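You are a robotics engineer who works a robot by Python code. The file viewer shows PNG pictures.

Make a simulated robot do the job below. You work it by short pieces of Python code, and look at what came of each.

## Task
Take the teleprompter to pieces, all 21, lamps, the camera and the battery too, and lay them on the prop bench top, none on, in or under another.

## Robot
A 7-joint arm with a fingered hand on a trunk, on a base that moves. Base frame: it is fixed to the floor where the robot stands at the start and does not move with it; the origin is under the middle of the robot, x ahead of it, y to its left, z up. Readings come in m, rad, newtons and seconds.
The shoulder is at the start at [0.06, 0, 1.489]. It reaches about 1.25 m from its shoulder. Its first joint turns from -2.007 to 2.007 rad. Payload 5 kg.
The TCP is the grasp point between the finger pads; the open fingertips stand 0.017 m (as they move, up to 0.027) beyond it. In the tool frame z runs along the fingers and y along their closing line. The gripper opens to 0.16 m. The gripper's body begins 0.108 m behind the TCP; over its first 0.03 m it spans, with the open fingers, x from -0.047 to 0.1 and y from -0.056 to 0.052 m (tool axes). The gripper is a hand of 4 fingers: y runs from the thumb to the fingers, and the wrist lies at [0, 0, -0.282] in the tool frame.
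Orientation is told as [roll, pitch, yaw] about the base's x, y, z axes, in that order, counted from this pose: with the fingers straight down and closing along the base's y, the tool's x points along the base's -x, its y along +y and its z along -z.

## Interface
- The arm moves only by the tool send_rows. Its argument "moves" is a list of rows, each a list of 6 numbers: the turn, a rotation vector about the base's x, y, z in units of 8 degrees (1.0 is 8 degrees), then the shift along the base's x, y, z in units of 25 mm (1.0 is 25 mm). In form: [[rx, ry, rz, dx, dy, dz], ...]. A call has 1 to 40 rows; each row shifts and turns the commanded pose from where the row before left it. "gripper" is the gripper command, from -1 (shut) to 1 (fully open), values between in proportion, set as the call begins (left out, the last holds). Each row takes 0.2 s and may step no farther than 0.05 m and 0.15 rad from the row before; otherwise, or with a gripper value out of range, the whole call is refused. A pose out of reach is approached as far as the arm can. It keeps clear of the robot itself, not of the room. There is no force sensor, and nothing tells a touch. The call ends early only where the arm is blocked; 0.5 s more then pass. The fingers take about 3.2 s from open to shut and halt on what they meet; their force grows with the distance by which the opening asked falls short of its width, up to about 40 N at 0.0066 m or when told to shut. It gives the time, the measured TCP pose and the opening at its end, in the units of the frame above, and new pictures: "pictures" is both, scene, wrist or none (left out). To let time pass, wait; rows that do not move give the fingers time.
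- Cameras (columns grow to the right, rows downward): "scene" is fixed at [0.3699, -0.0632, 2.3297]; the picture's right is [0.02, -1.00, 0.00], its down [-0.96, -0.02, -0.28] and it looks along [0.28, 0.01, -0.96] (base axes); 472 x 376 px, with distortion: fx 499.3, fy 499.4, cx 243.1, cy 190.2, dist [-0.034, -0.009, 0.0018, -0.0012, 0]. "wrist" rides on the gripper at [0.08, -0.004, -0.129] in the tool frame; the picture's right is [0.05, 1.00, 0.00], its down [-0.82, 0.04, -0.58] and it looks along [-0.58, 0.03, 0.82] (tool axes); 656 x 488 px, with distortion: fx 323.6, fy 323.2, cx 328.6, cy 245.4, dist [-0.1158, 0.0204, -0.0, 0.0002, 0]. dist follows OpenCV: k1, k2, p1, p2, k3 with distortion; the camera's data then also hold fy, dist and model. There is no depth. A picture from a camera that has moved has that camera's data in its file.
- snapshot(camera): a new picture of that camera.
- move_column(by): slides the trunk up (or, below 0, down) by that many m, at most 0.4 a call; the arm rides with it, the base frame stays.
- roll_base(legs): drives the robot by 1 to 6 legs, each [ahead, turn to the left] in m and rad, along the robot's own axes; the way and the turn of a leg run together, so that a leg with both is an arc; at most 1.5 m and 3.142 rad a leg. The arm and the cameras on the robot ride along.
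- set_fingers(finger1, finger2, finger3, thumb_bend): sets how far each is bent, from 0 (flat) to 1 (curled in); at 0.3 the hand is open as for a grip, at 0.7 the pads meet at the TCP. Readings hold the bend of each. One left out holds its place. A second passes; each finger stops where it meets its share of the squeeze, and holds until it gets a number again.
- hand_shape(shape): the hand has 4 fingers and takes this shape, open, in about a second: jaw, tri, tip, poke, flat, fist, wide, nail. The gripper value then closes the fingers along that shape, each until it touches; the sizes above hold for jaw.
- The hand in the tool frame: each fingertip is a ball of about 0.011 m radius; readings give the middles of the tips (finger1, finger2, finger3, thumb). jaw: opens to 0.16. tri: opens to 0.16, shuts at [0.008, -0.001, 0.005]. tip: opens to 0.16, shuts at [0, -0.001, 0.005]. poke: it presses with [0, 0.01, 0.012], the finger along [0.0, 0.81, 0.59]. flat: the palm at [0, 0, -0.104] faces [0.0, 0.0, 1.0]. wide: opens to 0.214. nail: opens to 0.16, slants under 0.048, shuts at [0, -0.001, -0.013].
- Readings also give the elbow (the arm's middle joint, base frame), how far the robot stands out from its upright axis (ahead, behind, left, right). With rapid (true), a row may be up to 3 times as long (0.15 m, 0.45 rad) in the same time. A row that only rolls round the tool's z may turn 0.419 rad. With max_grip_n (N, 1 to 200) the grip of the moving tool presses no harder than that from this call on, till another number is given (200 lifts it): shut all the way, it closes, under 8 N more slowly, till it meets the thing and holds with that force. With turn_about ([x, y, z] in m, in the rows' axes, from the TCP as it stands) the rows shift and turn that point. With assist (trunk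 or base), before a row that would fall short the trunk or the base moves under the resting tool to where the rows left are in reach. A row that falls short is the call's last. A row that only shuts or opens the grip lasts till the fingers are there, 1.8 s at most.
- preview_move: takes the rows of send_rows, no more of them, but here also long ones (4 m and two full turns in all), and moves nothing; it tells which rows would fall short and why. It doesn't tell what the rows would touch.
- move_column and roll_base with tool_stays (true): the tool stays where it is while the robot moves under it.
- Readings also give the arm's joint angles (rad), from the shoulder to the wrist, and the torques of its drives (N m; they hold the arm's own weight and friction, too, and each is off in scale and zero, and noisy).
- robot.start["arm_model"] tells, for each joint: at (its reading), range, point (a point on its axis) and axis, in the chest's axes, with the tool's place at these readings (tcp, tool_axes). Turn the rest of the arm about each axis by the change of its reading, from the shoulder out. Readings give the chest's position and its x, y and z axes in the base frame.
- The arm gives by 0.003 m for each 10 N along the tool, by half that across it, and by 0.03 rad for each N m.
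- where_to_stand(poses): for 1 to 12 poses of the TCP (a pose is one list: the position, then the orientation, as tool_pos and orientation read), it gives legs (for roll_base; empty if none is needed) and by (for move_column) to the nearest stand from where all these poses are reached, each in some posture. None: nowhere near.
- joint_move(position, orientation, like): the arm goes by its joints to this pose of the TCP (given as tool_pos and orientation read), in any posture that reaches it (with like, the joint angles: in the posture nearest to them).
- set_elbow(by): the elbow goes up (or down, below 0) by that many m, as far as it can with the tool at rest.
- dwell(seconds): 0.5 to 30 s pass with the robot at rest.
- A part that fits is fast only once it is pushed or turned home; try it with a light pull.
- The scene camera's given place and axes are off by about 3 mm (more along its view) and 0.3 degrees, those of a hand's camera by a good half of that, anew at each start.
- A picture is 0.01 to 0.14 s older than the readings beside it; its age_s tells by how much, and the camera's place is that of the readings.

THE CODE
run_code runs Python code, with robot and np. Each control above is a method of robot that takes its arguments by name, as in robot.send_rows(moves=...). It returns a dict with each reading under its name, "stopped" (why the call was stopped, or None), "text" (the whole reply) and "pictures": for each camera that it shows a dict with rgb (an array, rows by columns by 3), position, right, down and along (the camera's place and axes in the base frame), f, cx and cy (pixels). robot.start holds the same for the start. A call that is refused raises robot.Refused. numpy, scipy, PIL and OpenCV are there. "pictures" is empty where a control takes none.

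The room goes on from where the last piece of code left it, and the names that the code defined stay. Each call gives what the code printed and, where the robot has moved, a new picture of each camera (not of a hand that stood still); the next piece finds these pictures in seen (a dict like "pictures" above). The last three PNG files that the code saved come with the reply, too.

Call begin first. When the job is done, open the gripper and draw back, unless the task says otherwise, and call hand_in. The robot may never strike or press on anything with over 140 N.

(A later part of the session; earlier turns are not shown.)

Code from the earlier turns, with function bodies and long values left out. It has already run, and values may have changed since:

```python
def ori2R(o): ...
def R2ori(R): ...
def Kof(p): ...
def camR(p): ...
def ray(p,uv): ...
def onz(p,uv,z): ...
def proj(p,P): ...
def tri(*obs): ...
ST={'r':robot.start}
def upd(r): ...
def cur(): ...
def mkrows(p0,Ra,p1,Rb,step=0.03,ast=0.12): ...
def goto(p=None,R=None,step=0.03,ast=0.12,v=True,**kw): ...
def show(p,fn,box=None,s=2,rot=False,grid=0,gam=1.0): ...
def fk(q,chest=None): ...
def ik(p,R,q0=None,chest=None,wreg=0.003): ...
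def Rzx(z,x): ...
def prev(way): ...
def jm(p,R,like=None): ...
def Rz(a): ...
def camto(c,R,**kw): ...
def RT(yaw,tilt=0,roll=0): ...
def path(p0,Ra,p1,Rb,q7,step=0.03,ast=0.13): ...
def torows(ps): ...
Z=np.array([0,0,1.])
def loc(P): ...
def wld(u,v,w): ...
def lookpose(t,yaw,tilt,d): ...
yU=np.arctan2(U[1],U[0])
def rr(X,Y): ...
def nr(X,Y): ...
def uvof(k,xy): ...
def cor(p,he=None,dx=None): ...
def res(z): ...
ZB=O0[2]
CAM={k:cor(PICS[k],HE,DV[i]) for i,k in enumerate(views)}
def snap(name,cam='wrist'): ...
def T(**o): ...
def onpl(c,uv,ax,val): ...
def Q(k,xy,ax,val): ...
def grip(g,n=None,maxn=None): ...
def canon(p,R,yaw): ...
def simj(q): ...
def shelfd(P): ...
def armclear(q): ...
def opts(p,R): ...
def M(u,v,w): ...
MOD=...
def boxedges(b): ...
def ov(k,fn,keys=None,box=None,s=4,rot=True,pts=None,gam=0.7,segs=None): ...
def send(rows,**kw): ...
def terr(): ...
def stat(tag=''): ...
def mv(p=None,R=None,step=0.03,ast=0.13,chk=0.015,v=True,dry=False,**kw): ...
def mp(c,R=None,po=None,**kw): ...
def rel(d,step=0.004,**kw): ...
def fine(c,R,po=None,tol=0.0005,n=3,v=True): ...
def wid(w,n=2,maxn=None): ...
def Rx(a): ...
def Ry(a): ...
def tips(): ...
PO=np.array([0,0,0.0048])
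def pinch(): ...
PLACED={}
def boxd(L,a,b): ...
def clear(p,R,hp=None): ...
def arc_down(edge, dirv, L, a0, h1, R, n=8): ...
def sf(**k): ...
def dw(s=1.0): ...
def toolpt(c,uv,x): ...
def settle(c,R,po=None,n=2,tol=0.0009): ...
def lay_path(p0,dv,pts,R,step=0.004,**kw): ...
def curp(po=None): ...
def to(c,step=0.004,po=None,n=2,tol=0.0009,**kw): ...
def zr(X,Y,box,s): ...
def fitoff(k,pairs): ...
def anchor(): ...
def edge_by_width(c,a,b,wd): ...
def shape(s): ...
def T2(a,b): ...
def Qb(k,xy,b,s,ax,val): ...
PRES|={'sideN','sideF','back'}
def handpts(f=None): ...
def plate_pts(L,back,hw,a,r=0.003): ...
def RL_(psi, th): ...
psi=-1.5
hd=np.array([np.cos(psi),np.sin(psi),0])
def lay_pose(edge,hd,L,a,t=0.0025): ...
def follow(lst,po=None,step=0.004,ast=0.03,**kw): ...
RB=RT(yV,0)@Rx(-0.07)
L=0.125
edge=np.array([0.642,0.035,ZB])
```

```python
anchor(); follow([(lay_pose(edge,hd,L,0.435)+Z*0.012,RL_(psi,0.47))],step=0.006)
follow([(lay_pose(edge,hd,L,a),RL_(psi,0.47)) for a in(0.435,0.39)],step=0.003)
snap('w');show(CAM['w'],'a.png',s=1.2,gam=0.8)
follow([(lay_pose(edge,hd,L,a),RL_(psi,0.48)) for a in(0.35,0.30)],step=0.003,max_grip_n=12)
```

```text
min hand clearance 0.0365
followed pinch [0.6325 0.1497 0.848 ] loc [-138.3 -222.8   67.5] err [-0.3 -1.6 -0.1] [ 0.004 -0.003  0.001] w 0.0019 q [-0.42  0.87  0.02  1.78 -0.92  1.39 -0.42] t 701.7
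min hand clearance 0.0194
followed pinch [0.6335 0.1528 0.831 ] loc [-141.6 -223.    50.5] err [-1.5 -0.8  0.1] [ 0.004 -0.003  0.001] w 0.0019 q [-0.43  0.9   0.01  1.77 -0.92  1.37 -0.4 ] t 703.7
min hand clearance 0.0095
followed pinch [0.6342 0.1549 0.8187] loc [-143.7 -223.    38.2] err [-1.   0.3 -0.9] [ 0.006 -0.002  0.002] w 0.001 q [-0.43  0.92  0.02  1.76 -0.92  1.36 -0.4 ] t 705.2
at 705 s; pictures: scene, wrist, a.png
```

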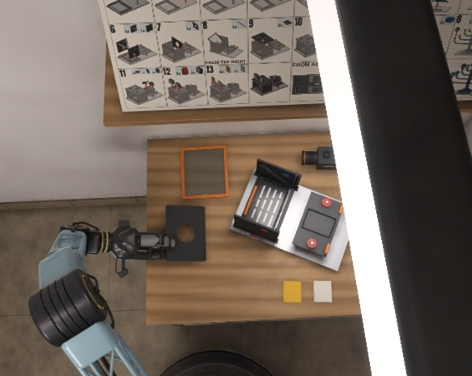

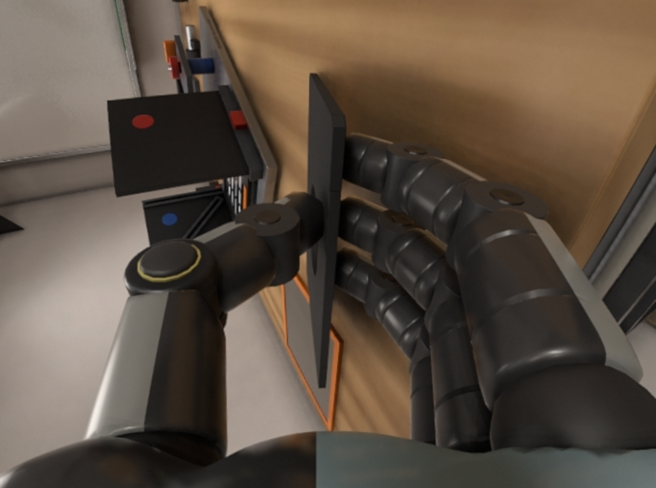

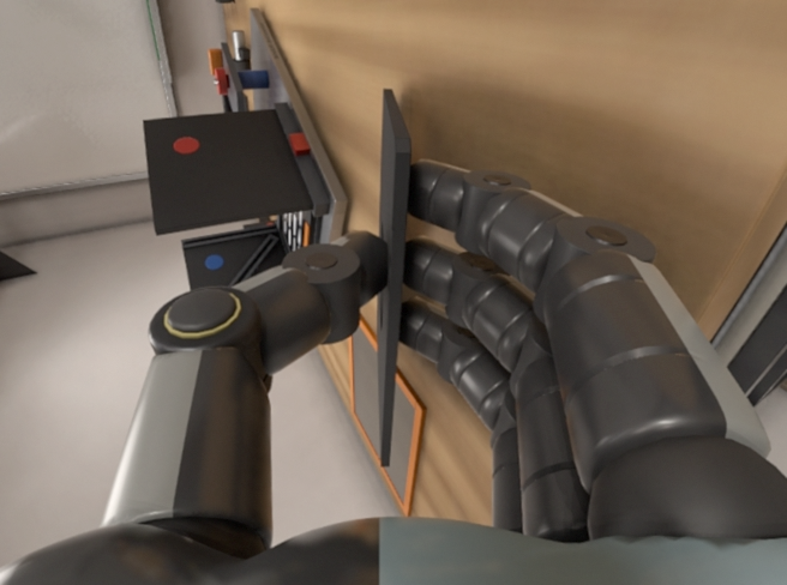

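```python
CARRY=[]; sf(thumb_bend=0.5); FO=np.array(ST['r']['fingertips'])[:3].mean(0); anchor()
f0=curp(FO);f1=f0-hd*0.004;f1[2]=ZB+0.016
follow([(f0*0.6+f1*0.4+Z*0.002,RL_(psi,0.66)),(f1,RL_(psi,0.85))],po=FO,step=0.003,ast=0.025)
sf(thumb_bend=0.27);dw(1.0)
```

```text
sf {'thumb_bend': 0.5} w 0.0398 [0.7, 0.7, 0.7, 0.6] [[0.0306, 0.0108, 0.007], [0.0006, 0.0103, 0.0066], [-0.0297, 0.0108, 0.0065], [0.0001, -0.035, 0.0049]]
min hand clearance 0.0052
followed pinch [0.6338 0.1431 0.8179] loc [-132.6 -219.3   37.4] err [-1.4 -1.9  0.8] [ 0.002 -0.002  0.001] w 0.053 q [-0.27  0.77  0.11  1.87 -0.85  1.06 -0.49] t 710.2
sf {'thumb_bend': 0.27} w 0.0592 [0.7, 0.7, 0.7, 0.53] [[0.03, 0.0099, 0.0061], [0.0002, 0.01, 0.0072], [-0.0301, 0.0104, 0.0066], [0.0, -0.058, 0.0078]]
at 712 s; pictures: scene, wrist
```

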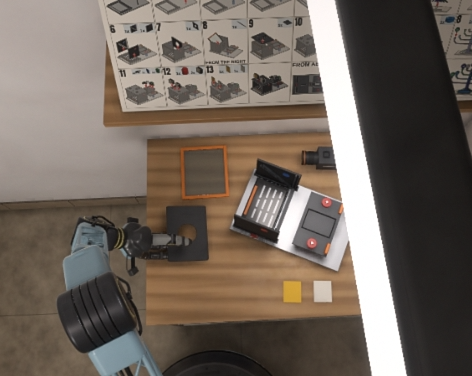

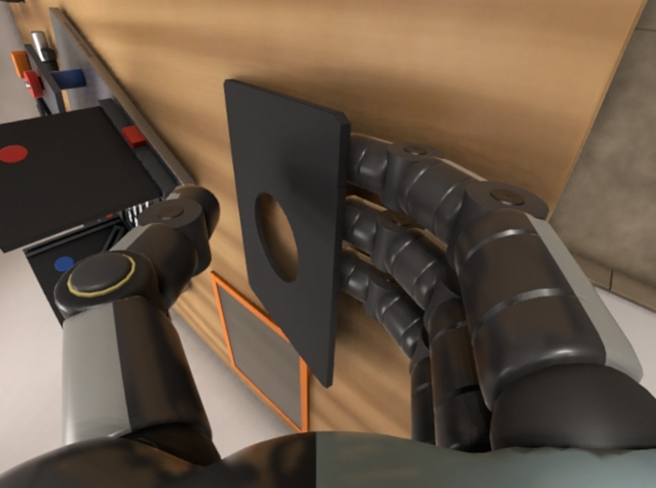

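```python
anchor();f0=curp(FO);f1=f0-hd*0.012;f1[2]=ZB+0.0165
follow([(f1,RL_(psi,1.28))],po=FO,step=0.002,ast=0.025); snap('w');show(CAM['w'],'a.png',s=1.0,gam=0.8)
follow([(f1-hd*0.012,RL_(psi,1.28))],po=FO,step=0.0015)
```

```text
min hand clearance 0.0056
followed pinch [0.6384 0.1237 0.8151] loc [-116.  -208.1   34.6] err [0.4 3.2 0.3] [ 0.    -0.002  0.004] w 0.0992 q [ 0.    0.65  0.26  1.97 -0.67  0.74 -0.73] t 716.6
min hand clearance 0.0057
followed pinch [0.634  0.1346 0.8168] loc [-124.7 -216.1   36.3] err [2.1 0.1 0.9] [ 0.    -0.002  0.004] w 0.0997 q [-0.01  0.65  0.26  1.96 -0.67  0.75 -0.72] t 718.6
at 719 s; pictures: scene, wrist, a.png
```

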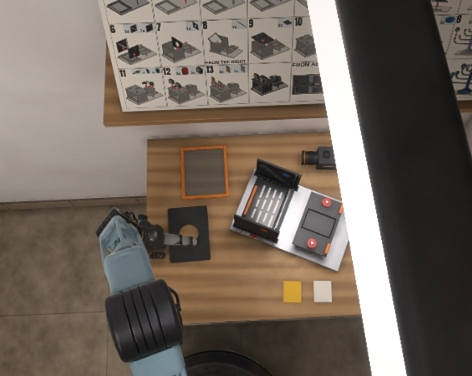

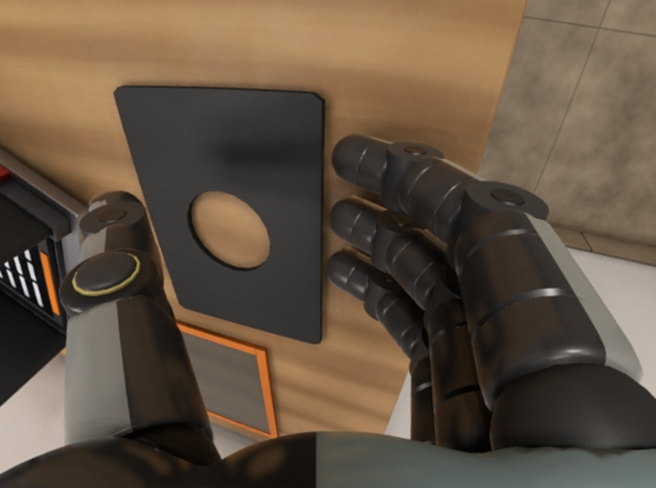

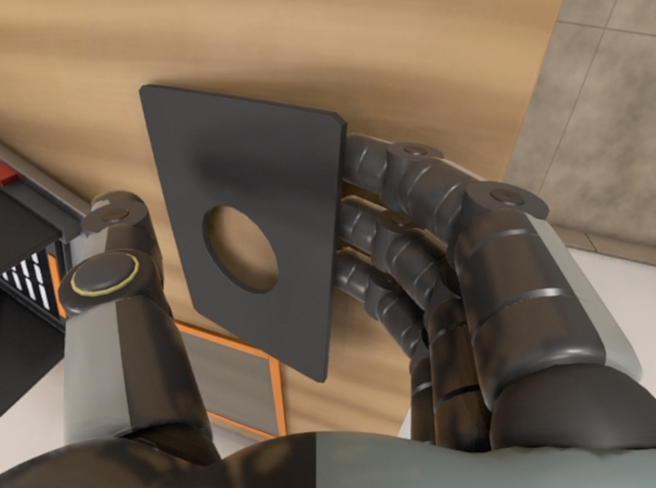

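```python
c=snap('w')
for uv in[(115,87),(325,92),(322,343),(181,305)]: print(onz(c,uv,ZB+0.005))
rel(-hd*0.01+Z*0.03,step=0.008);rel(Z*0.08,step=0.02);anchor()
print(MOD)
```

```text
[0.5937 0.0404 0.7855]
[0.5797 0.1639 0.7855]
[0.75   0.1818 0.7855]
[0.764  0.0571 0.7855]
 pinch [0.6365 0.1451 0.849 ] loc [-135.4 -217.4   68.5] err [0.5 3.  3.1] [ 0.002 -0.002  0.004] w 0.0997 q [-0.01  0.61  0.29  1.95 -0.63  0.8  -0.74] t 719.8
 pinch [0.6341 0.1452 0.9271] loc [-134.7 -219.7  146.6] err [1.2 0.9 1.2] [0.001 0.    0.002] w 0.0997 q [ 0.03  0.5   0.33  1.93 -0.55  0.92 -0.84] t 721.0
{'gelN': (31, 35, -85.5, -31.5, 178, 241.5), 'gelF': (31, 35, 31, 85, 178, 241.5), 'lampN': (28, 55, -89.5, -27.5, 175.5, 226.5), 'lampF': (28, 55, 27, 89, 175.5, 226.5), 'roof': (6.7, 153.5, -97.7, 97.7, 147, 157), 'handle': (80, 130, -6.5, 6.5, 157, 177), 'tally': (24, 46, -11, 11, 157, 186), 'base': (0, 358, -107.5, 107.5, 0, 12), 'cam': (205, 292, -29, 29, 60, 121.5), 'batt': (297, 317.5, -20, 20, 73, 119.3), 'card': (276, 279, -12.5, 12.5, 121.5, 139), 'mic': (218, 260.5, -9.5, 9.5, 145, 164), 'foam': (180, 218, -15, 15, 139.4, 169.4), 'plate': (196, 304, -88, 88, 12, 77), 'hood': (10, 150, -95, 95, 12, 150), 'lens': (153, 205, -27, 27, 63, 118), 'sockN': (34, 56, -71, -46, 157, 172), 'sockF': (34, 56, 46, 71, 157, 172), 'shoe': (220, 242, -11, 11, 121, 133), 'ringN': (235, 265, -84, -53, 60, 75), 'ringF': (235, 265, 53, 84, 60, 75), 'sideN': (11, 150.5, -93.5, -88.3, 14, 155.5), 'sideF': (11, 150.5, 87.5, 92.6, 14, 155.5), 'back': (139, 144, -87, 87, 14, 155.5)}
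at 721 s; pictures: scene, wrist
```

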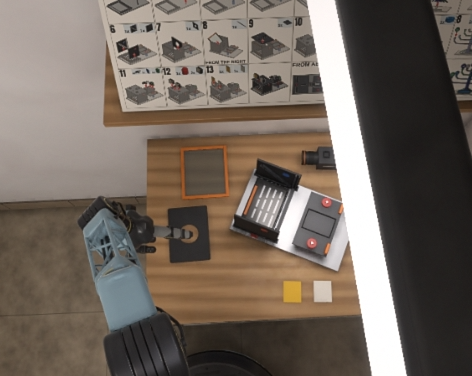

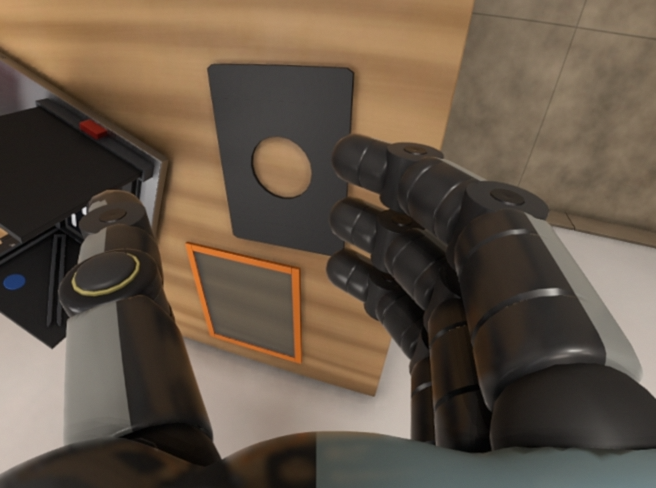

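```python
PLACED['back']=(0.578,0.766,0.038,0.184,0.006)
shape('jaw')
print([j['range'] for j in robot.start['arm_model']['joints']] if 'joints' in robot.start['arm_model'] else robot.start['arm_model'])
for nm,v,yaw in(('N',-91,yU+np.pi),('F',90,yU)):
    R=RT(yaw,0)@Rx(-0.07)
    for w in(135,300):
        print(nm,w);opts(M(90,v,w)-R@PO,R)
print(ST['r']['joint angles'])
```

```text
{'at': [1.20777, 0.74316, 0.16336, 1.65859, -0.16005, 0.75171, -2.54033], 'range': [[-1.95477, 1.95477], [-0.31416, 2.70526], [-2.56563, 2.56563], [0.03491, 2.56563], [-2.86234, 2.86234], [-2.00713, 2.00713], [-3.00197, 3.00197]], 'point': [[0.0599, 0.0003, -0.0999], [0.0599, 0.0003, 0.0001], [0.0959, -0.0944, 0.1104], [0.1976, -0.3422, 0.3389], [0.2666, -0.4549, 0.2605], [0.388, -0.6316, 0.0319], [0.3881, -0.6316, -0.0381]], 'axis': [[0.0, -0.0002, -1.0], [0.9348, 0.3551, 0.0], [0.2402, -0.6324, 0.7365], [0.8799, 0.4623, 0.11], [0.3874, -0.5637, -0.7295], [0.8247, 0.5655, 0.001], [0.0016, -0.0006, -1.0]], 'slides': [False, False, False, False, False, False, False], 'tcp': [0.3885, -0.6317, -0.2498], 'tool_axes': [[-1.0, 0.0002, -0.0016], [0.0002, 1.0, -0.0006], [0.0016, -0.0006, -1.0]]}
N 135
  q [ 0.45  0.52  0.08  1.81 -0.04  0.88 -2.98] e 0.0001 shelf 0.129 elb [ 0.3363 -0.0455  1.4862]
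  q [ 0.9   0.62  0.69  1.81 -0.45  0.95 -2.64] e 0.0002 shelf 0.132 elb [ 0.3133 -0.1602  1.4612]
  q [ 0.01  0.57 -0.5   1.81  0.34  0.92  2.98] e 0.0001 shelf 0.128 elb [0.364  0.0582 1.4742]
N 300
  q [ 0.49  0.36  0.13  1.66 -0.04  1.19 -2.98] e 0.0001 shelf 0.012 elb [ 0.2684 -0.0303  1.5264]
  q [-0.19  0.46 -0.78  1.66  0.33  1.24  2.98] e 0.0002 shelf 0.012 elb [0.3058 0.0901 1.5093]
F 135
  q [ 0.07  0.83 -0.58  1.36  0.49  1.01 -0.22] e 0.0002 shelf 0.079 elb [0.4569 0.0451 1.3835]
  q [ 0.37  0.76 -0.07  1.36  0.06  0.95  0.06] e 0.0000 shelf 0.077 elb [ 0.4286 -0.0467  1.4064]
  q [ 0.68  0.8   0.45  1.36 -0.4   0.99  0.36] e 0.0002 shelf 0.083 elb [ 0.405  -0.1432  1.3931]
F 300
  q [ 0.1   0.7  -0.55  1.2   0.36  1.27 -0.12] e 0.0002 shelf -0.046 elb [0.4125 0.0306 1.4331]
  q [ 0.64  0.67  0.4   1.2  -0.27  1.25  0.26] e 0.0002 shelf -0.047 elb [ 0.3724 -0.1092  1.4404]
[0.024, 0.497, 0.333, 1.927, -0.55, 0.927, -0.841]
at 722 s; pictures: scene, wrist
```

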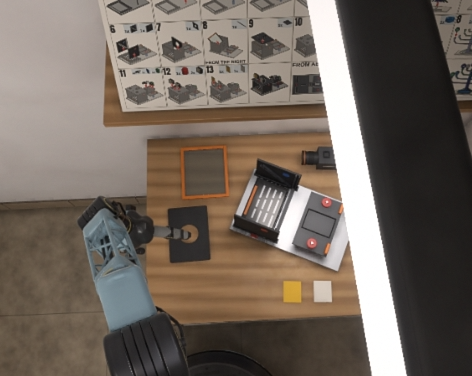

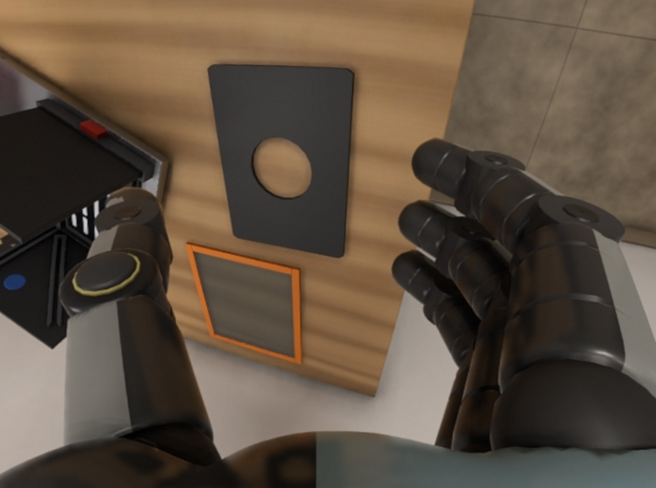

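```python
mp((0.62,0.08,1.03),RT(0.3,0))
wid(0.05,8)
RN=RT(yU+np.pi,0)@Rx(-0.07)
mp(M(82,-91,215),RN,dry=True)
```

```text
pinch [0.6199 0.0782 1.031 ] loc [ -66.9 -209.3  250.5] err [2.  0.9 0.8] [-0.005  0.001  0.002] w 0.1589 q [ 0.5   0.26  0.48  1.95 -0.14  0.96 -1.66] t 724.4
{'tp': 0.053, 'placed': 0.213, 'shelf': 0.064, 'wall': 0.258, 'rwall': 0.544, 'bench': 0.201} -0.9095131716320711
every row is in reach
at 729 s; pictures: scene, wrist
```

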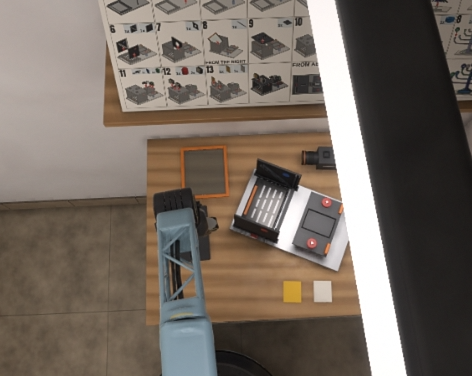

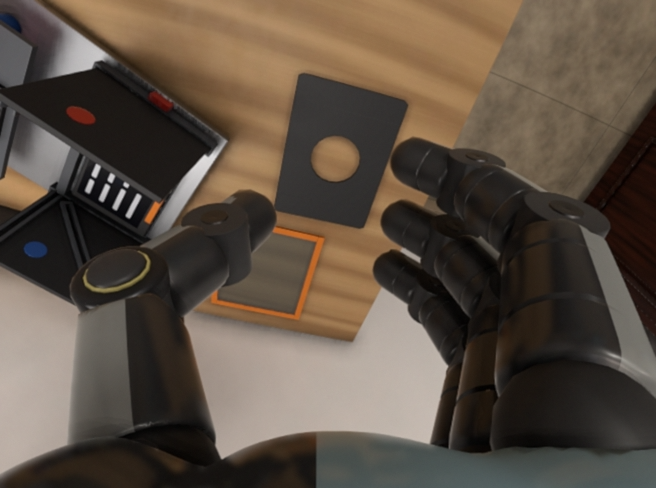

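```python
mp(M(82,-91,215),RN)
c=snap('n1');ov('n1','a.png',['sideN','sideF'],box=(0,0,656,488),s=1.8,rot=False,gam=0.55)
```

```text
pinch [ 0.6755 -0.1048  0.9926] loc [ 84.6 -92.6 212.1] err [ 2.5 -1.4 -3.5] [-0.006  0.001 -0.001] w 0.0501 q [ 0.52  0.44  0.17  1.75 -0.07  1.03 -2.95] t 730.8
at 731 s; pictures: scene, wrist, a.png
```

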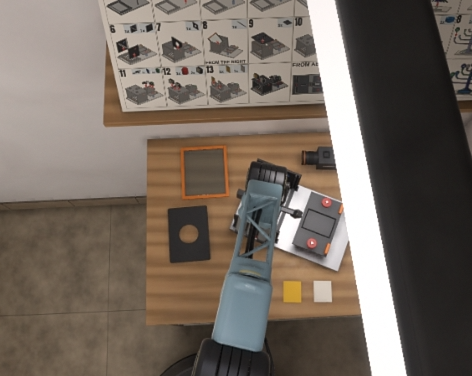

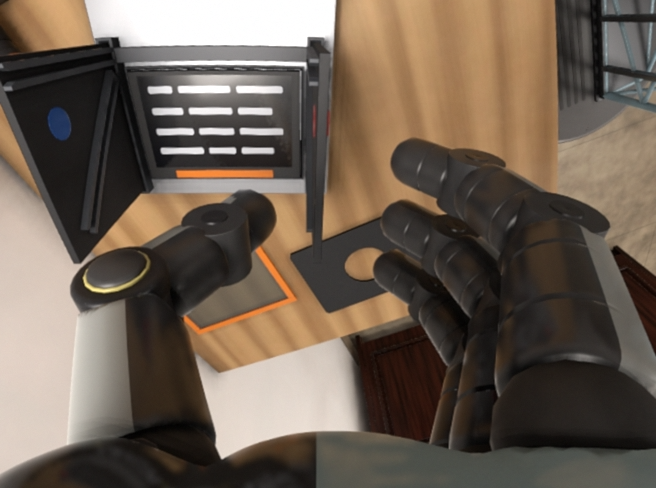

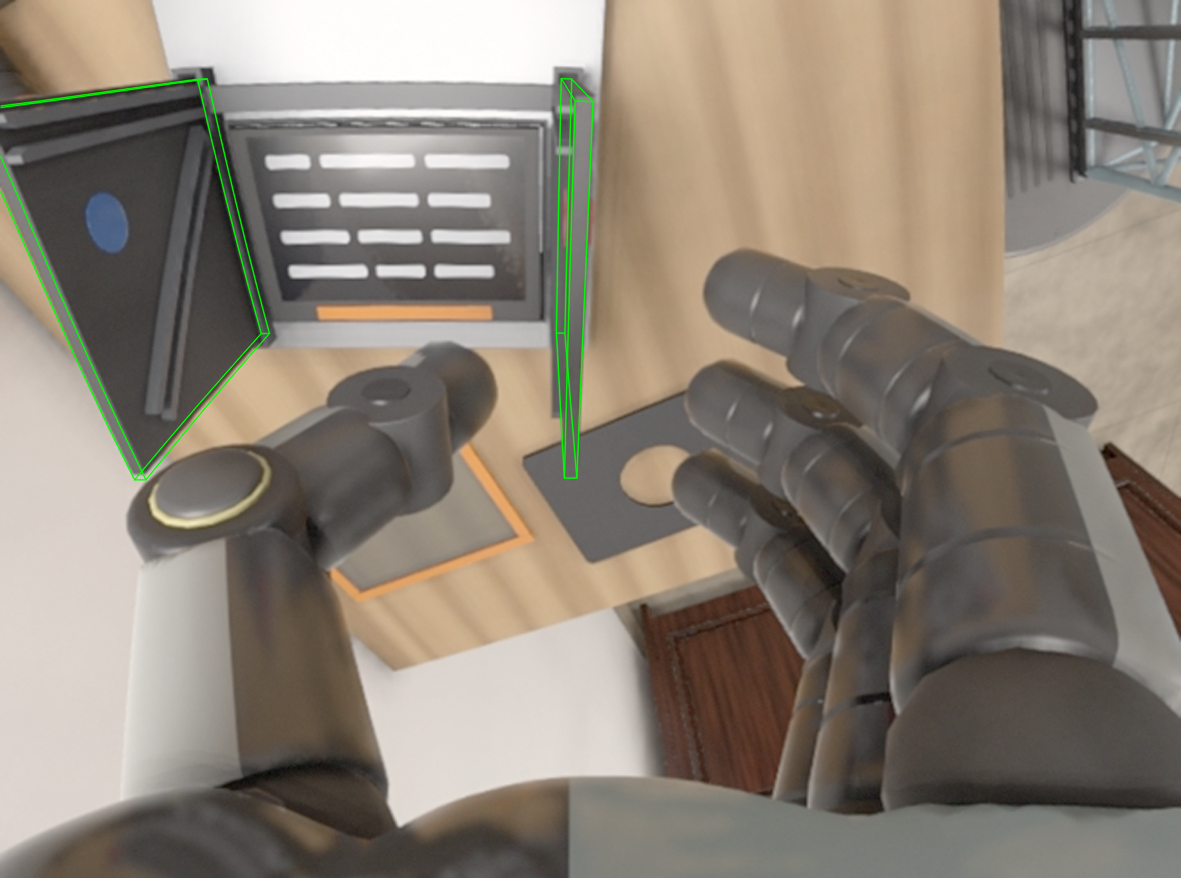

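```python
PRES.discard('sideN')
wid(0.028,5)
to(M(84,-90.9,180),step=0.008)
to(M(84,-90.9,136),step=0.005)
print(loc(tips())*1000 if np.ndim(tips())==2 else tips())
```

```text
to pinch [ 0.6762 -0.1053  0.9617] loc [ 84.8 -91.8 181.2] err [ 1.2 -0.2  1. ] [-0.004  0.    -0.004] w 0.0276 q [ 0.52  0.48  0.17  1.77 -0.08  0.98 -2.94] t 735.3
to pinch [ 0.6759 -0.1062  0.9172] loc [ 85.7 -91.7 136.7] err [1.3 0.2 1.1] [-0.004  0.    -0.002] w 0.0276 q [ 0.52  0.53  0.17  1.8  -0.1   0.9  -2.93] t 738.5
[[ 66823.3244 147767.607  136319.5   ]
 [ 78140.5775 120080.6104 136519.5   ]
 [ 88674.1278  92204.3783 136519.5   ]
 [ 30723.9165 102697.8528 135219.5   ]]
at 738 s; pictures: scene, wrist
```

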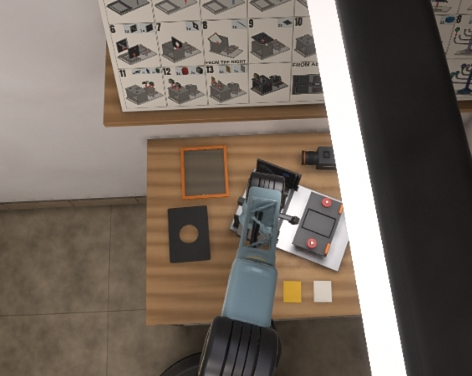

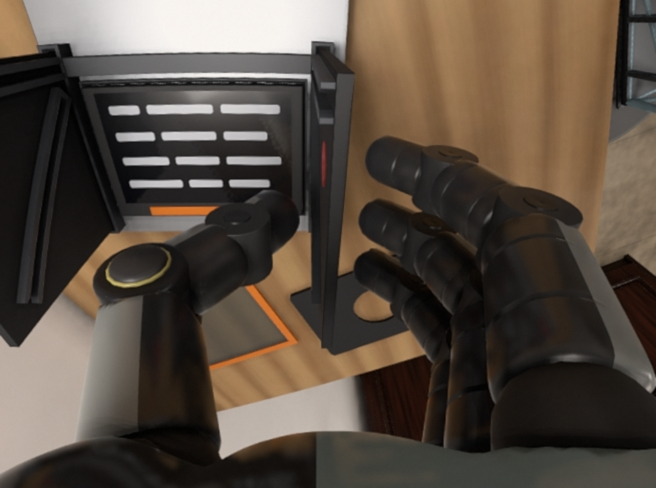

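```python
print(tips())
r=grip(-1,10,25);stat();print(tips())
snap('w');show(CAM['w'],'a.png',s=1.0,gam=0.7)
rel(Z*0.012,step=0.002)
```

```text
[[ 115.4 -114.8  137.1]
 [  85.5 -115.6  137.3]
 [  55.7 -115.6  137.3]
 [  86.   -65.1  136. ]]
 pinch [ 0.6763 -0.1051  0.9166] loc [ 84.6 -91.7 136.1] err [ 0.1 -0.  -0.2] [-0.007 -0.002 -0.004] w 0.002 q [ 0.51  0.53  0.17  1.8  -0.1   0.9  -2.93] t 741.8
[[ 114.9 -102.2  135.7]
 [  84.4 -101.9  135.7]
 [  53.7 -101.8  135.1]
 [  84.8  -78.8  136.4]]
 pinch [ 0.6767 -0.1071  0.9281] loc [ 86.3 -90.6 147.6] err [ 1.8  1.1 -0.7] [-0.005 -0.001 -0.004] w 0.0019 q [ 0.52  0.52  0.18  1.79 -0.09  0.92 -2.93] t 743.5
at 744 s; pictures: scene, wrist, a.png
```

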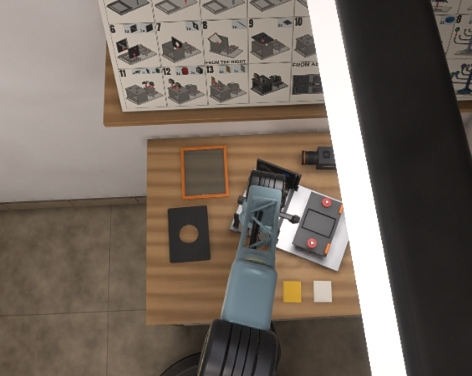

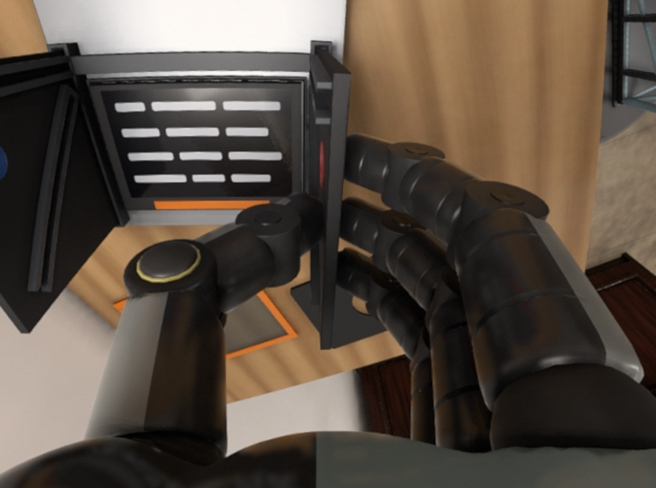

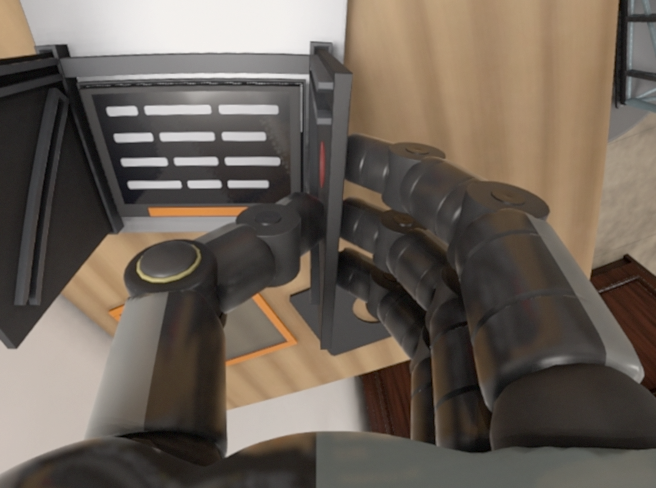

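```python
rel(Z*0.018,step=0.003);rel(Z*0.03,step=0.008)
CARRY=plate_pts(0.124,0.02,0.074,0.07)
mp((0.56,-0.05,0.985),step=0.015,chk=0.01)
snap('w');snap('s','scene');show(CAM['s'],'a.png',box=(130,120,380,340),s=4,gam=0.7)
```

```text
pinch [ 0.6769 -0.1039  0.9472] loc [ 83.3 -91.6 166.7] err [-1.2 -0.5  0.3] [-0.005  0.    -0.002] w 0.0014 q [ 0.52  0.49  0.18  1.78 -0.09  0.95 -2.93] t 745.3
 pinch [ 0.6783 -0.1064  0.9777] loc [ 85.2 -89.4 197.2] err [0.7 1.7 0.8] [-0.003  0.001 -0.002] w 0.0014 q [ 0.52  0.46  0.19  1.76 -0.08  1.   -2.93] t 746.6
 pinch [ 0.5609 -0.0499  0.986 ] loc [  73.8 -219.2  205.5] err [-0.6  1.2  0.7] [-0.003  0.    -0.002] w 0.0016 q [ 0.52  0.24  0.22  2.08 -0.05  0.9  -2.9 ] t 748.9
at 749 s; pictures: scene, wrist, a.png
```

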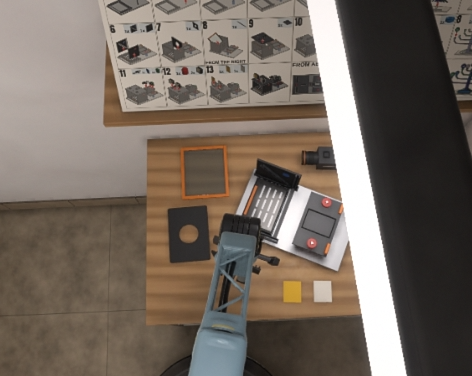

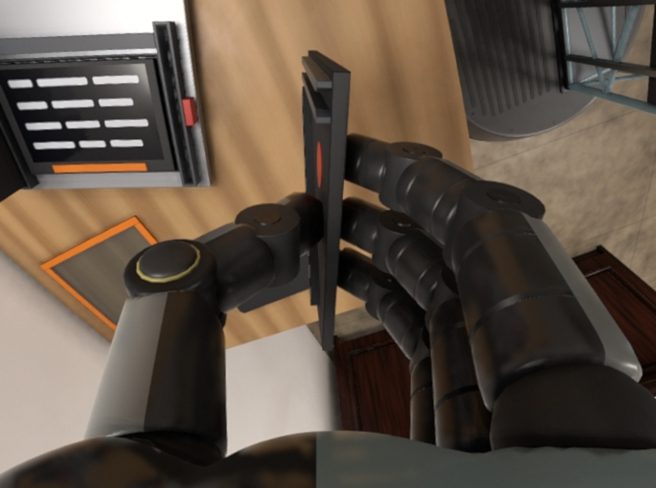

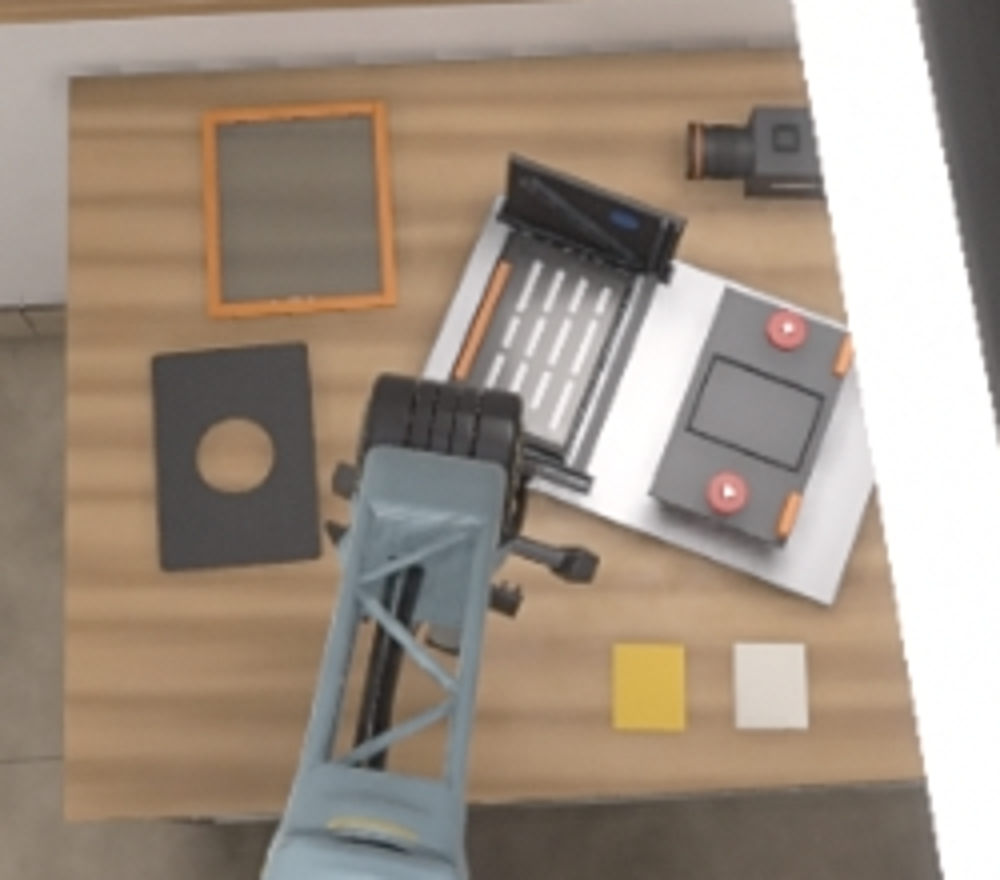

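```python
psi=-1.53;hd=np.array([np.cos(psi),np.sin(psi),0]);edge=np.array([0.52,-0.15,ZB]);L=0.123
mp((0.53,-0.04,0.985),RT(0.04,0),step=0.015,ast=0.09)
Rl=RL_(psi,0.62);pl=lay_pose(edge,hd,L,0.58)+Z*0.03
opts(pl-Rl@PO,Rl)
mp(pl+Z*0.02,Rl,dry=True)
```

```text
pinch [ 0.5297 -0.0422  0.9839] loc [  77.6 -251.1  203.4] err [ 2.5  0.8 -1.4] [ 0.002  0.006 -0.002] w 0.0016 q [ 0.39  0.14  0.07  2.2  -0.01  0.79 -1.77] t 752.2
  q [-1.15  1.1  -1.22  2.31  0.14  0.54 -1.49] e 0.0001 shelf 0.366 elb [0.2221 0.4612 1.2868]
  q [-0.39  0.56 -0.24  2.31 -1.04  0.95 -0.38] e 0.0001 shelf 0.308 elb [0.3276 0.1828 1.4738]
  q [-0.34  0.56 -0.19  2.31  2.08 -0.97  2.78] e 0.0002 shelf 0.307 elb [0.3316 0.1707 1.4754]
{'tp': 0.06, 'placed': 0.06, 'shelf': 0.209, 'wall': 0.407, 'rwall': 0.631, 'bench': 0.05} -0.0007963267948949477
every row is in reach
at 752 s; pictures: scene, wrist
```

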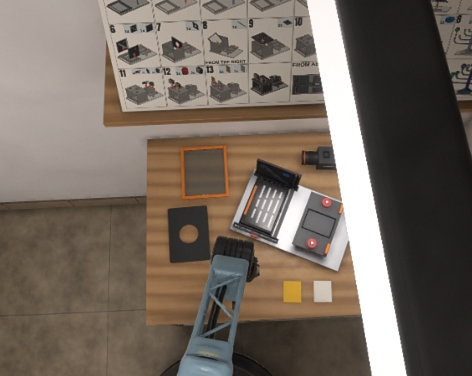

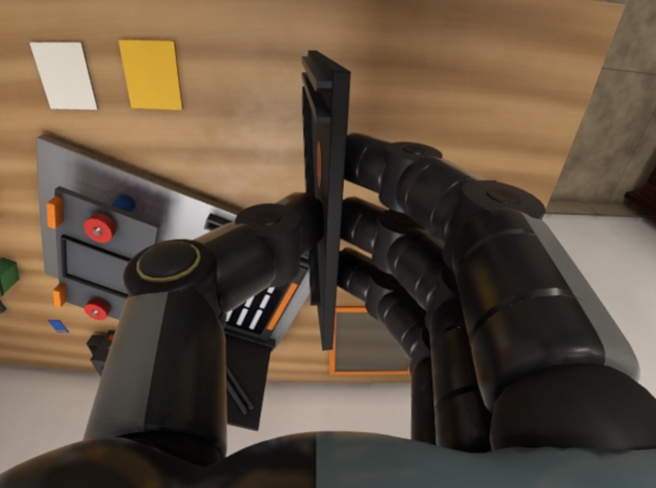

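```python
mp(pl+Z*0.02,Rl,step=0.012,ast=0.06)
mp(pl,Rl,step=0.008,chk=0.005)
c=snap('s','scene');p,R=cur()
a=0.07;d=np.array([0,-np.sin(a),np.cos(a)])
cs=[p+R@(PO+d*s+np.array([x,0,0])) for s,x in((-0.02,-0.0736),(L,-0.0736),(L,0.066),(-0.02,0.066))]
print(np.array(cs))
ov('s','a.png',[],box=(130,170,330,340),s=5,rot=False,segs=[(cs[i],cs[(i+1)%4]) for i in range(4)])
snap('w');ov('w','b.png',[],box=(150,0,500,400),s=2.5,rot=False,segs=[(cs[i],cs[(i+1)%4]) for i in range(4)])
```

```text
pinch [ 0.5149 -0.0475  0.8991] loc [  87.8 -263.1  118.6] err [ 0.9 -0.4 -1.1] [ 0.001  0.008 -0.001] w 0.0017 q [-0.22  0.51 -0.05  2.31 -1.09  1.04 -0.36] t 756.0
 pinch [ 0.5167 -0.0475  0.8791] loc [  87.1 -261.5   98.6] err [ 0.3  1.2 -1.1] [ 0.001  0.008 -0.001] w 0.0017 q [-0.22  0.55 -0.06  2.31 -1.11  1.02 -0.32] t 757.1
[[ 0.5897 -0.028   0.8901]
 [ 0.5948 -0.1493  0.8146]
 [ 0.4554 -0.1549  0.814 ]
 [ 0.4502 -0.0336  0.8896]]
at 757 s; pictures: scene, wrist, a.png, b.png
```

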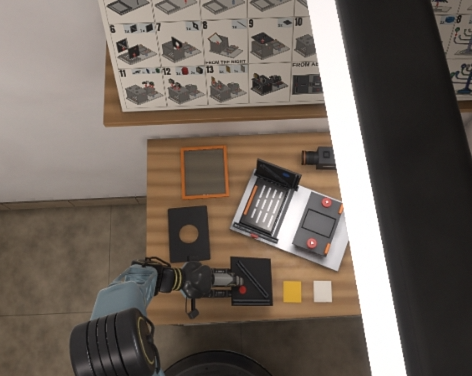

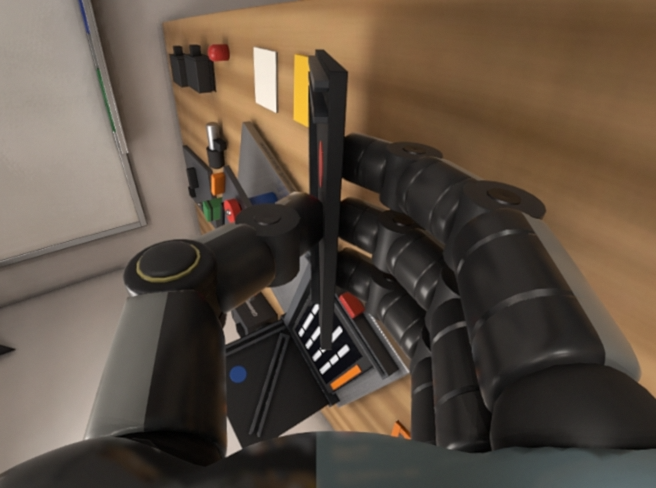

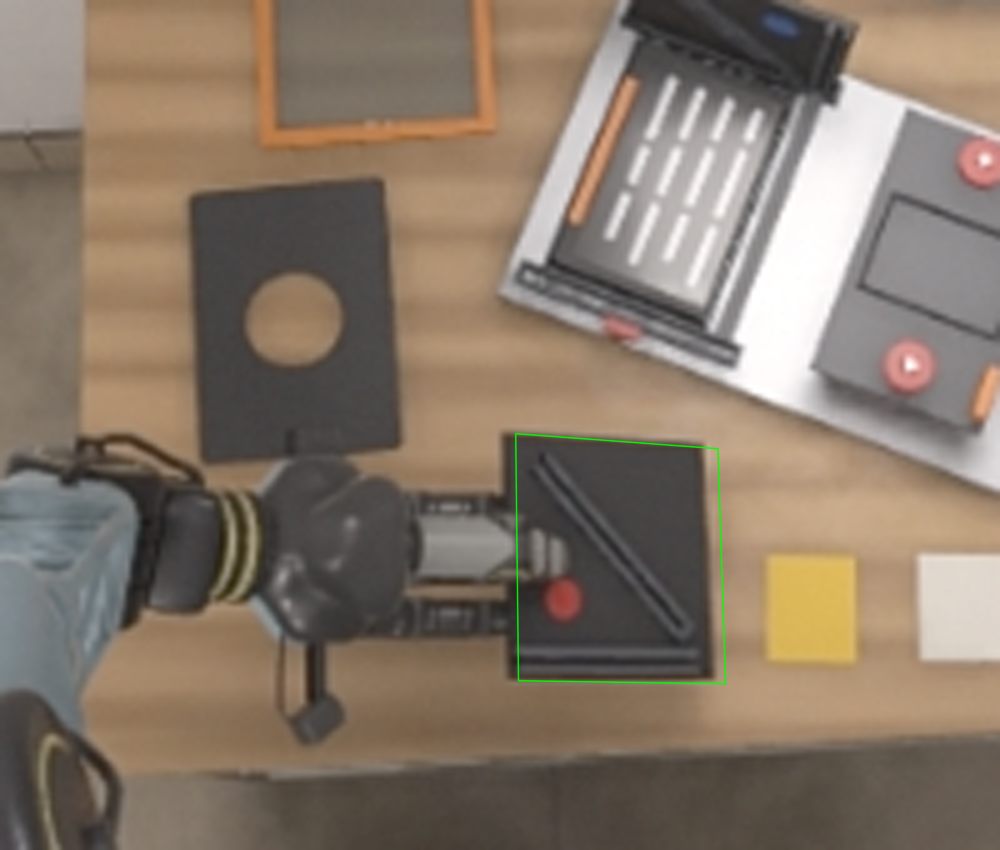

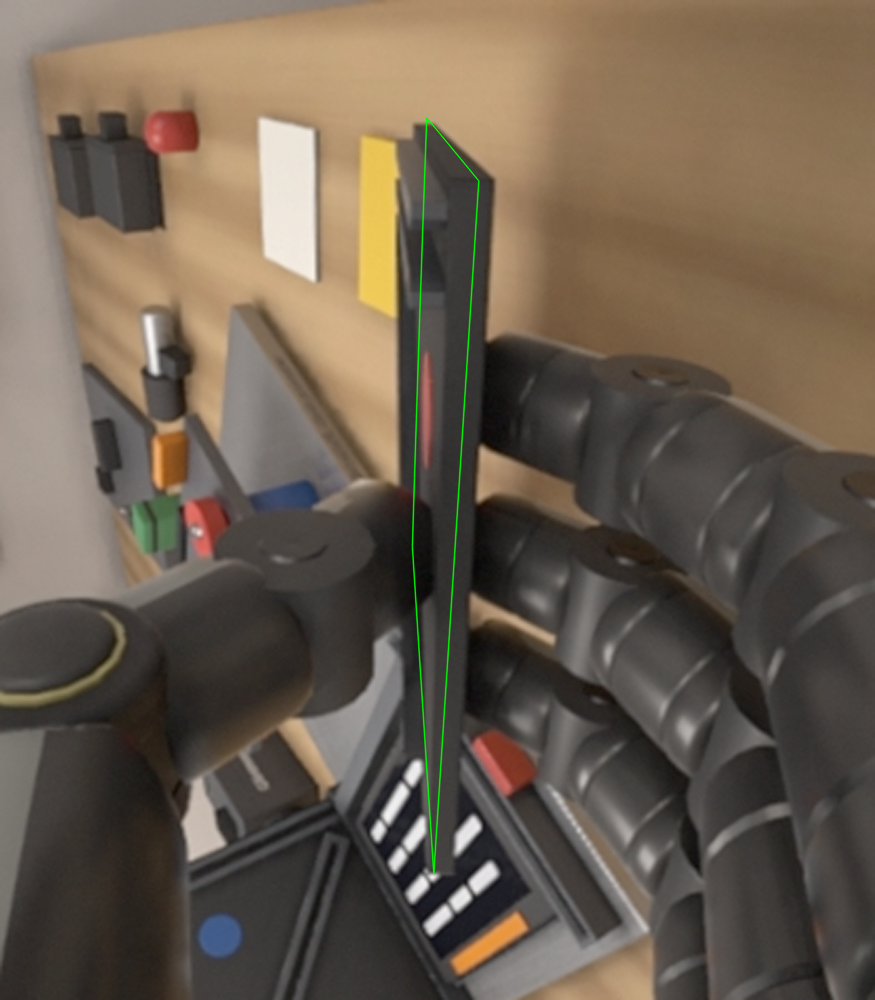

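```python
def lay1():
    anchor(); follow([(lay_pose(edge,hd,L,0.435)+Z*0.012,RL_(psi,0.47))],step=0.006)
    follow([(lay_pose(edge,hd,L,a),RL_(psi,0.47)) for a in(0.435,0.39)],step=0.003)
    follow([(lay_pose(edge,hd,L,a),RL_(psi,0.48)) for a in(0.35,0.30)],step=0.003,max_grip_n=12)
def lay2():
    global CARRY,FO
    CARRY=[]; sf(thumb_bend=0.5); FO=np.array(ST['r']['fingertips'])[:3].mean(0); anchor()
    f0=curp(FO);f1=f0-hd*0.004;f1[2]=ZB+0.016
    follow([(f0*0.6+f1*0.4+Z*0.002,RL_(psi,0.66)),(f1,RL_(psi,0.85))],po=FO,step=0.003,ast=0.025)
    sf(thumb_bend=0.27);dw(1.0)
def lay3():
    anchor();f0=curp(FO);f1=f0-hd*0.012;f1[2]=ZB+0.0165
    follow([(f1,RL_(psi,1.28))],po=FO,step=0.002,ast=0.025)
    follow([(f1-hd*0.012,RL_(psi,1.28))],po=FO,step=0.0015)
CARRY=[]
lay1();snap('w');show(CAM['w'],'a.png',s=1.0,gam=0.8)
```

```text
min hand clearance 0.0351
followed pinch [ 0.5151 -0.0399  0.8475] loc [  80.6 -265.6   67. ] err [1.7 0.4 0.9] [-0.002  0.008  0.   ] w 0.0017 q [-0.3   0.71 -0.08  2.27 -1.13  1.11 -0.19] t 758.8
min hand clearance 0.0180
followed pinch [ 0.5144 -0.0371  0.8309] loc [  78.2 -267.3   50.4] err [ 1.3 -0.3  1.4] [-0.004  0.007  0.   ] w 0.0017 q [-0.3   0.75 -0.08  2.26 -1.13  1.1  -0.17] t 760.4
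min hand clearance 0.0083
followed pinch [ 0.5152 -0.0321  0.8212] loc [  73.3 -268.2   40.7] err [-0.1 -0.4  2.2] [-0.     0.005  0.001] w 0.0019 q [-0.3   0.77 -0.07  2.25 -1.13  1.09 -0.16] t 761.7
at 762 s; pictures: scene, wrist, a.png
```

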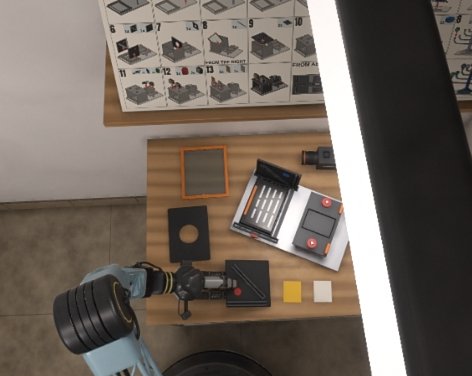

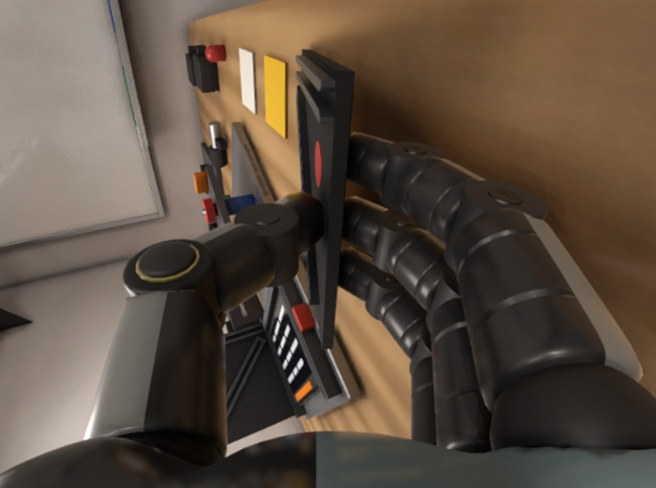

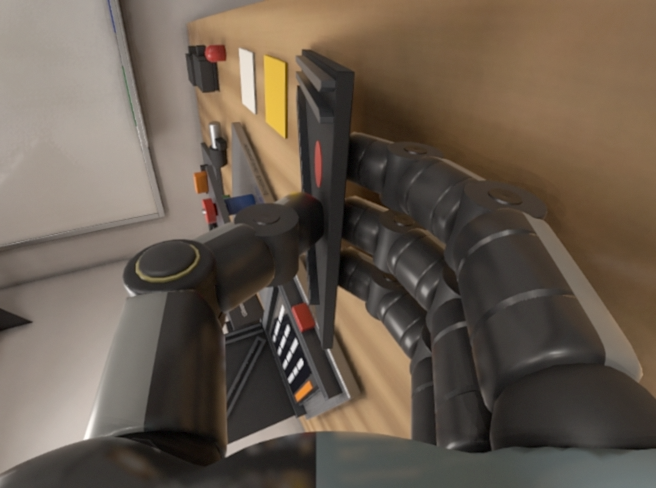

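```python
lay2();snap('w');show(CAM['w'],'a.png',s=1.0,gam=0.8)
lay3()
```

```text
sf {'thumb_bend': 0.5} w 0.0402 [0.7, 0.7, 0.69, 0.6] [[0.0299, 0.0107, 0.0073], [0.0001, 0.011, 0.0059], [-0.0299, 0.012, 0.0068], [-0.0004, -0.036, 0.0047]]
min hand clearance 0.0049
followed pinch [ 0.5146 -0.0459  0.8178] loc [  86.4 -264.    37.3] err [-0.2 -0.3  0.2] [ 0.003  0.003 -0.003] w 0.0541 q [-0.12  0.6  -0.    2.32 -1.13  0.79 -0.3 ] t 766.5
sf {'thumb_bend': 0.27} w 0.0598 [0.69, 0.7, 0.69, 0.53] [[0.0298, 0.011, 0.0075], [0.0001, 0.011, 0.0059], [-0.0303, 0.0106, 0.0068], [0.0003, -0.0573, 0.007]]
min hand clearance 0.0050
followed pinch [ 0.5153 -0.0647  0.8167] loc [ 103.7 -256.7   36.2] err [1.2 0.2 1.3] [-0.002  0.002  0.   ] w 0.1006 q [ 0.24  0.47  0.15  2.35 -0.86  0.48 -0.76] t 773.1
min hand clearance 0.0053
followed pinch [ 0.5159 -0.0537  0.8154] loc [  93.2 -259.9   34.9] err [ 1.4  1.  -0.2] [-0.002  0.003 -0.002] w 0.1009 q [ 0.22  0.47  0.16  2.35 -0.86  0.48 -0.74] t 775.0
at 775 s; pictures: scene, wrist, a.png
```

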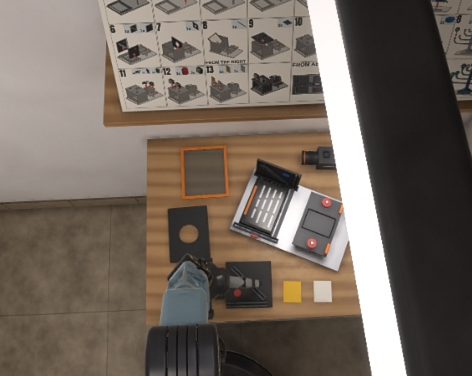

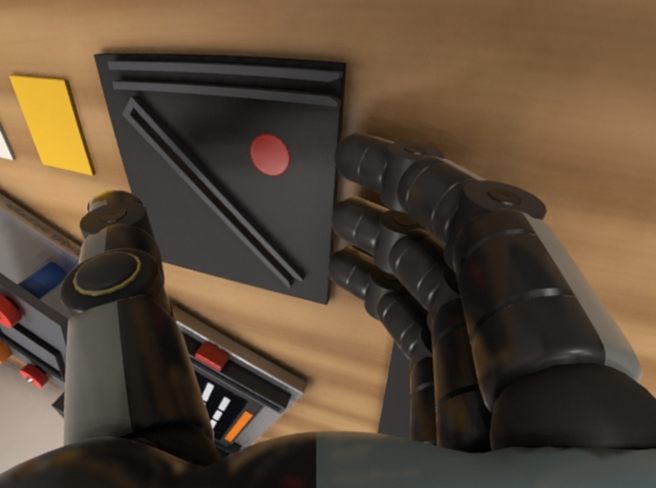

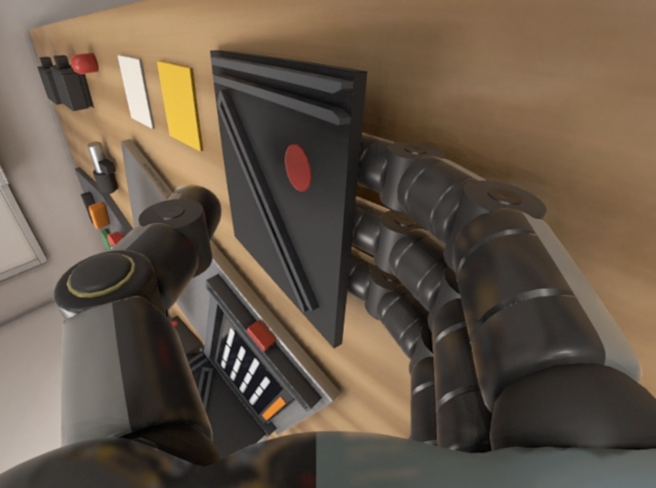

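```python
c=snap('w')
for uv in[(95,54),(346,63),(328,303)]: print(onz(c,uv,ZB+0.005))
rel(-hd*0.01+Z*0.03,step=0.008);rel(Z*0.08,step=0.02);anchor()
PLACED['sideN']=(0.452,0.597,-0.158,-0.008,0.012)
shape('jaw')
mp((0.58,-0.08,1.02),RT(-0.3,0));wid(0.05,8)
RF=RT(yU,0)@Rx(-0.07)
mp((0.66,-0.12,1.0),RF)
mp(M(84,90,195),RF,dry=True);opts(M(84,90,195)-RF@PO,RF)
```

```text
[ 0.4545 -0.1542  0.7855]
[ 0.4488 -0.0148  0.7855]
[ 0.5876 -0.0099  0.7855]
 pinch [ 0.5169 -0.0433  0.8463] loc [  83.1 -262.7   65.8] err [0.4 1.9 1.2] [-0.002  0.003 -0.002] w 0.1009 q [ 0.24  0.41  0.21  2.35 -0.77  0.54 -0.82] t 776.4
 pinch [ 0.5152 -0.0433  0.925 ] loc [  83.8 -264.3  144.5] err [ 1.   0.3 -0.1] [-0.     0.005 -0.002] w 0.1009 q [ 0.32  0.25  0.29  2.32 -0.58  0.69 -1.02] t 777.7
 pinch [ 0.5808 -0.0812  1.0218] loc [  96.  -189.5  241.3] err [0.6 1.5 1.7] [-0.003  0.004 -0.   ] w 0.1597 q [ 0.52  0.2   0.16  2.03 -0.03  0.92 -1.47] t 780.6
 pinch [ 0.6609 -0.1196  1.0021] loc [ 103.6 -101.   221.6] err [-0.7  0.1  1.9] [0.003 0.004 0.002] w 0.0496 q [ 0.3   0.34 -0.12  1.89  0.05  0.85  0.06] t 787.4
{'tp': 0.034, 'placed': 0.121, 'shelf': 0.055, 'wall': 0.098, 'rwall': 0.524, 'bench': 0.181} 5.402290556001289e-15
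every row is in reach
  q [ 0.07  0.78 -0.58  1.32  0.44  1.1  -0.17] e 0.0002 shelf 0.036 elb [0.4391 0.0444 1.4053]
  q [ 0.66  0.75  0.44  1.32 -0.35  1.08  0.33] e 0.0002 shelf 0.038 elb [ 0.3922 -0.1281  1.4145]
at 787 s; pictures: scene, wrist
```

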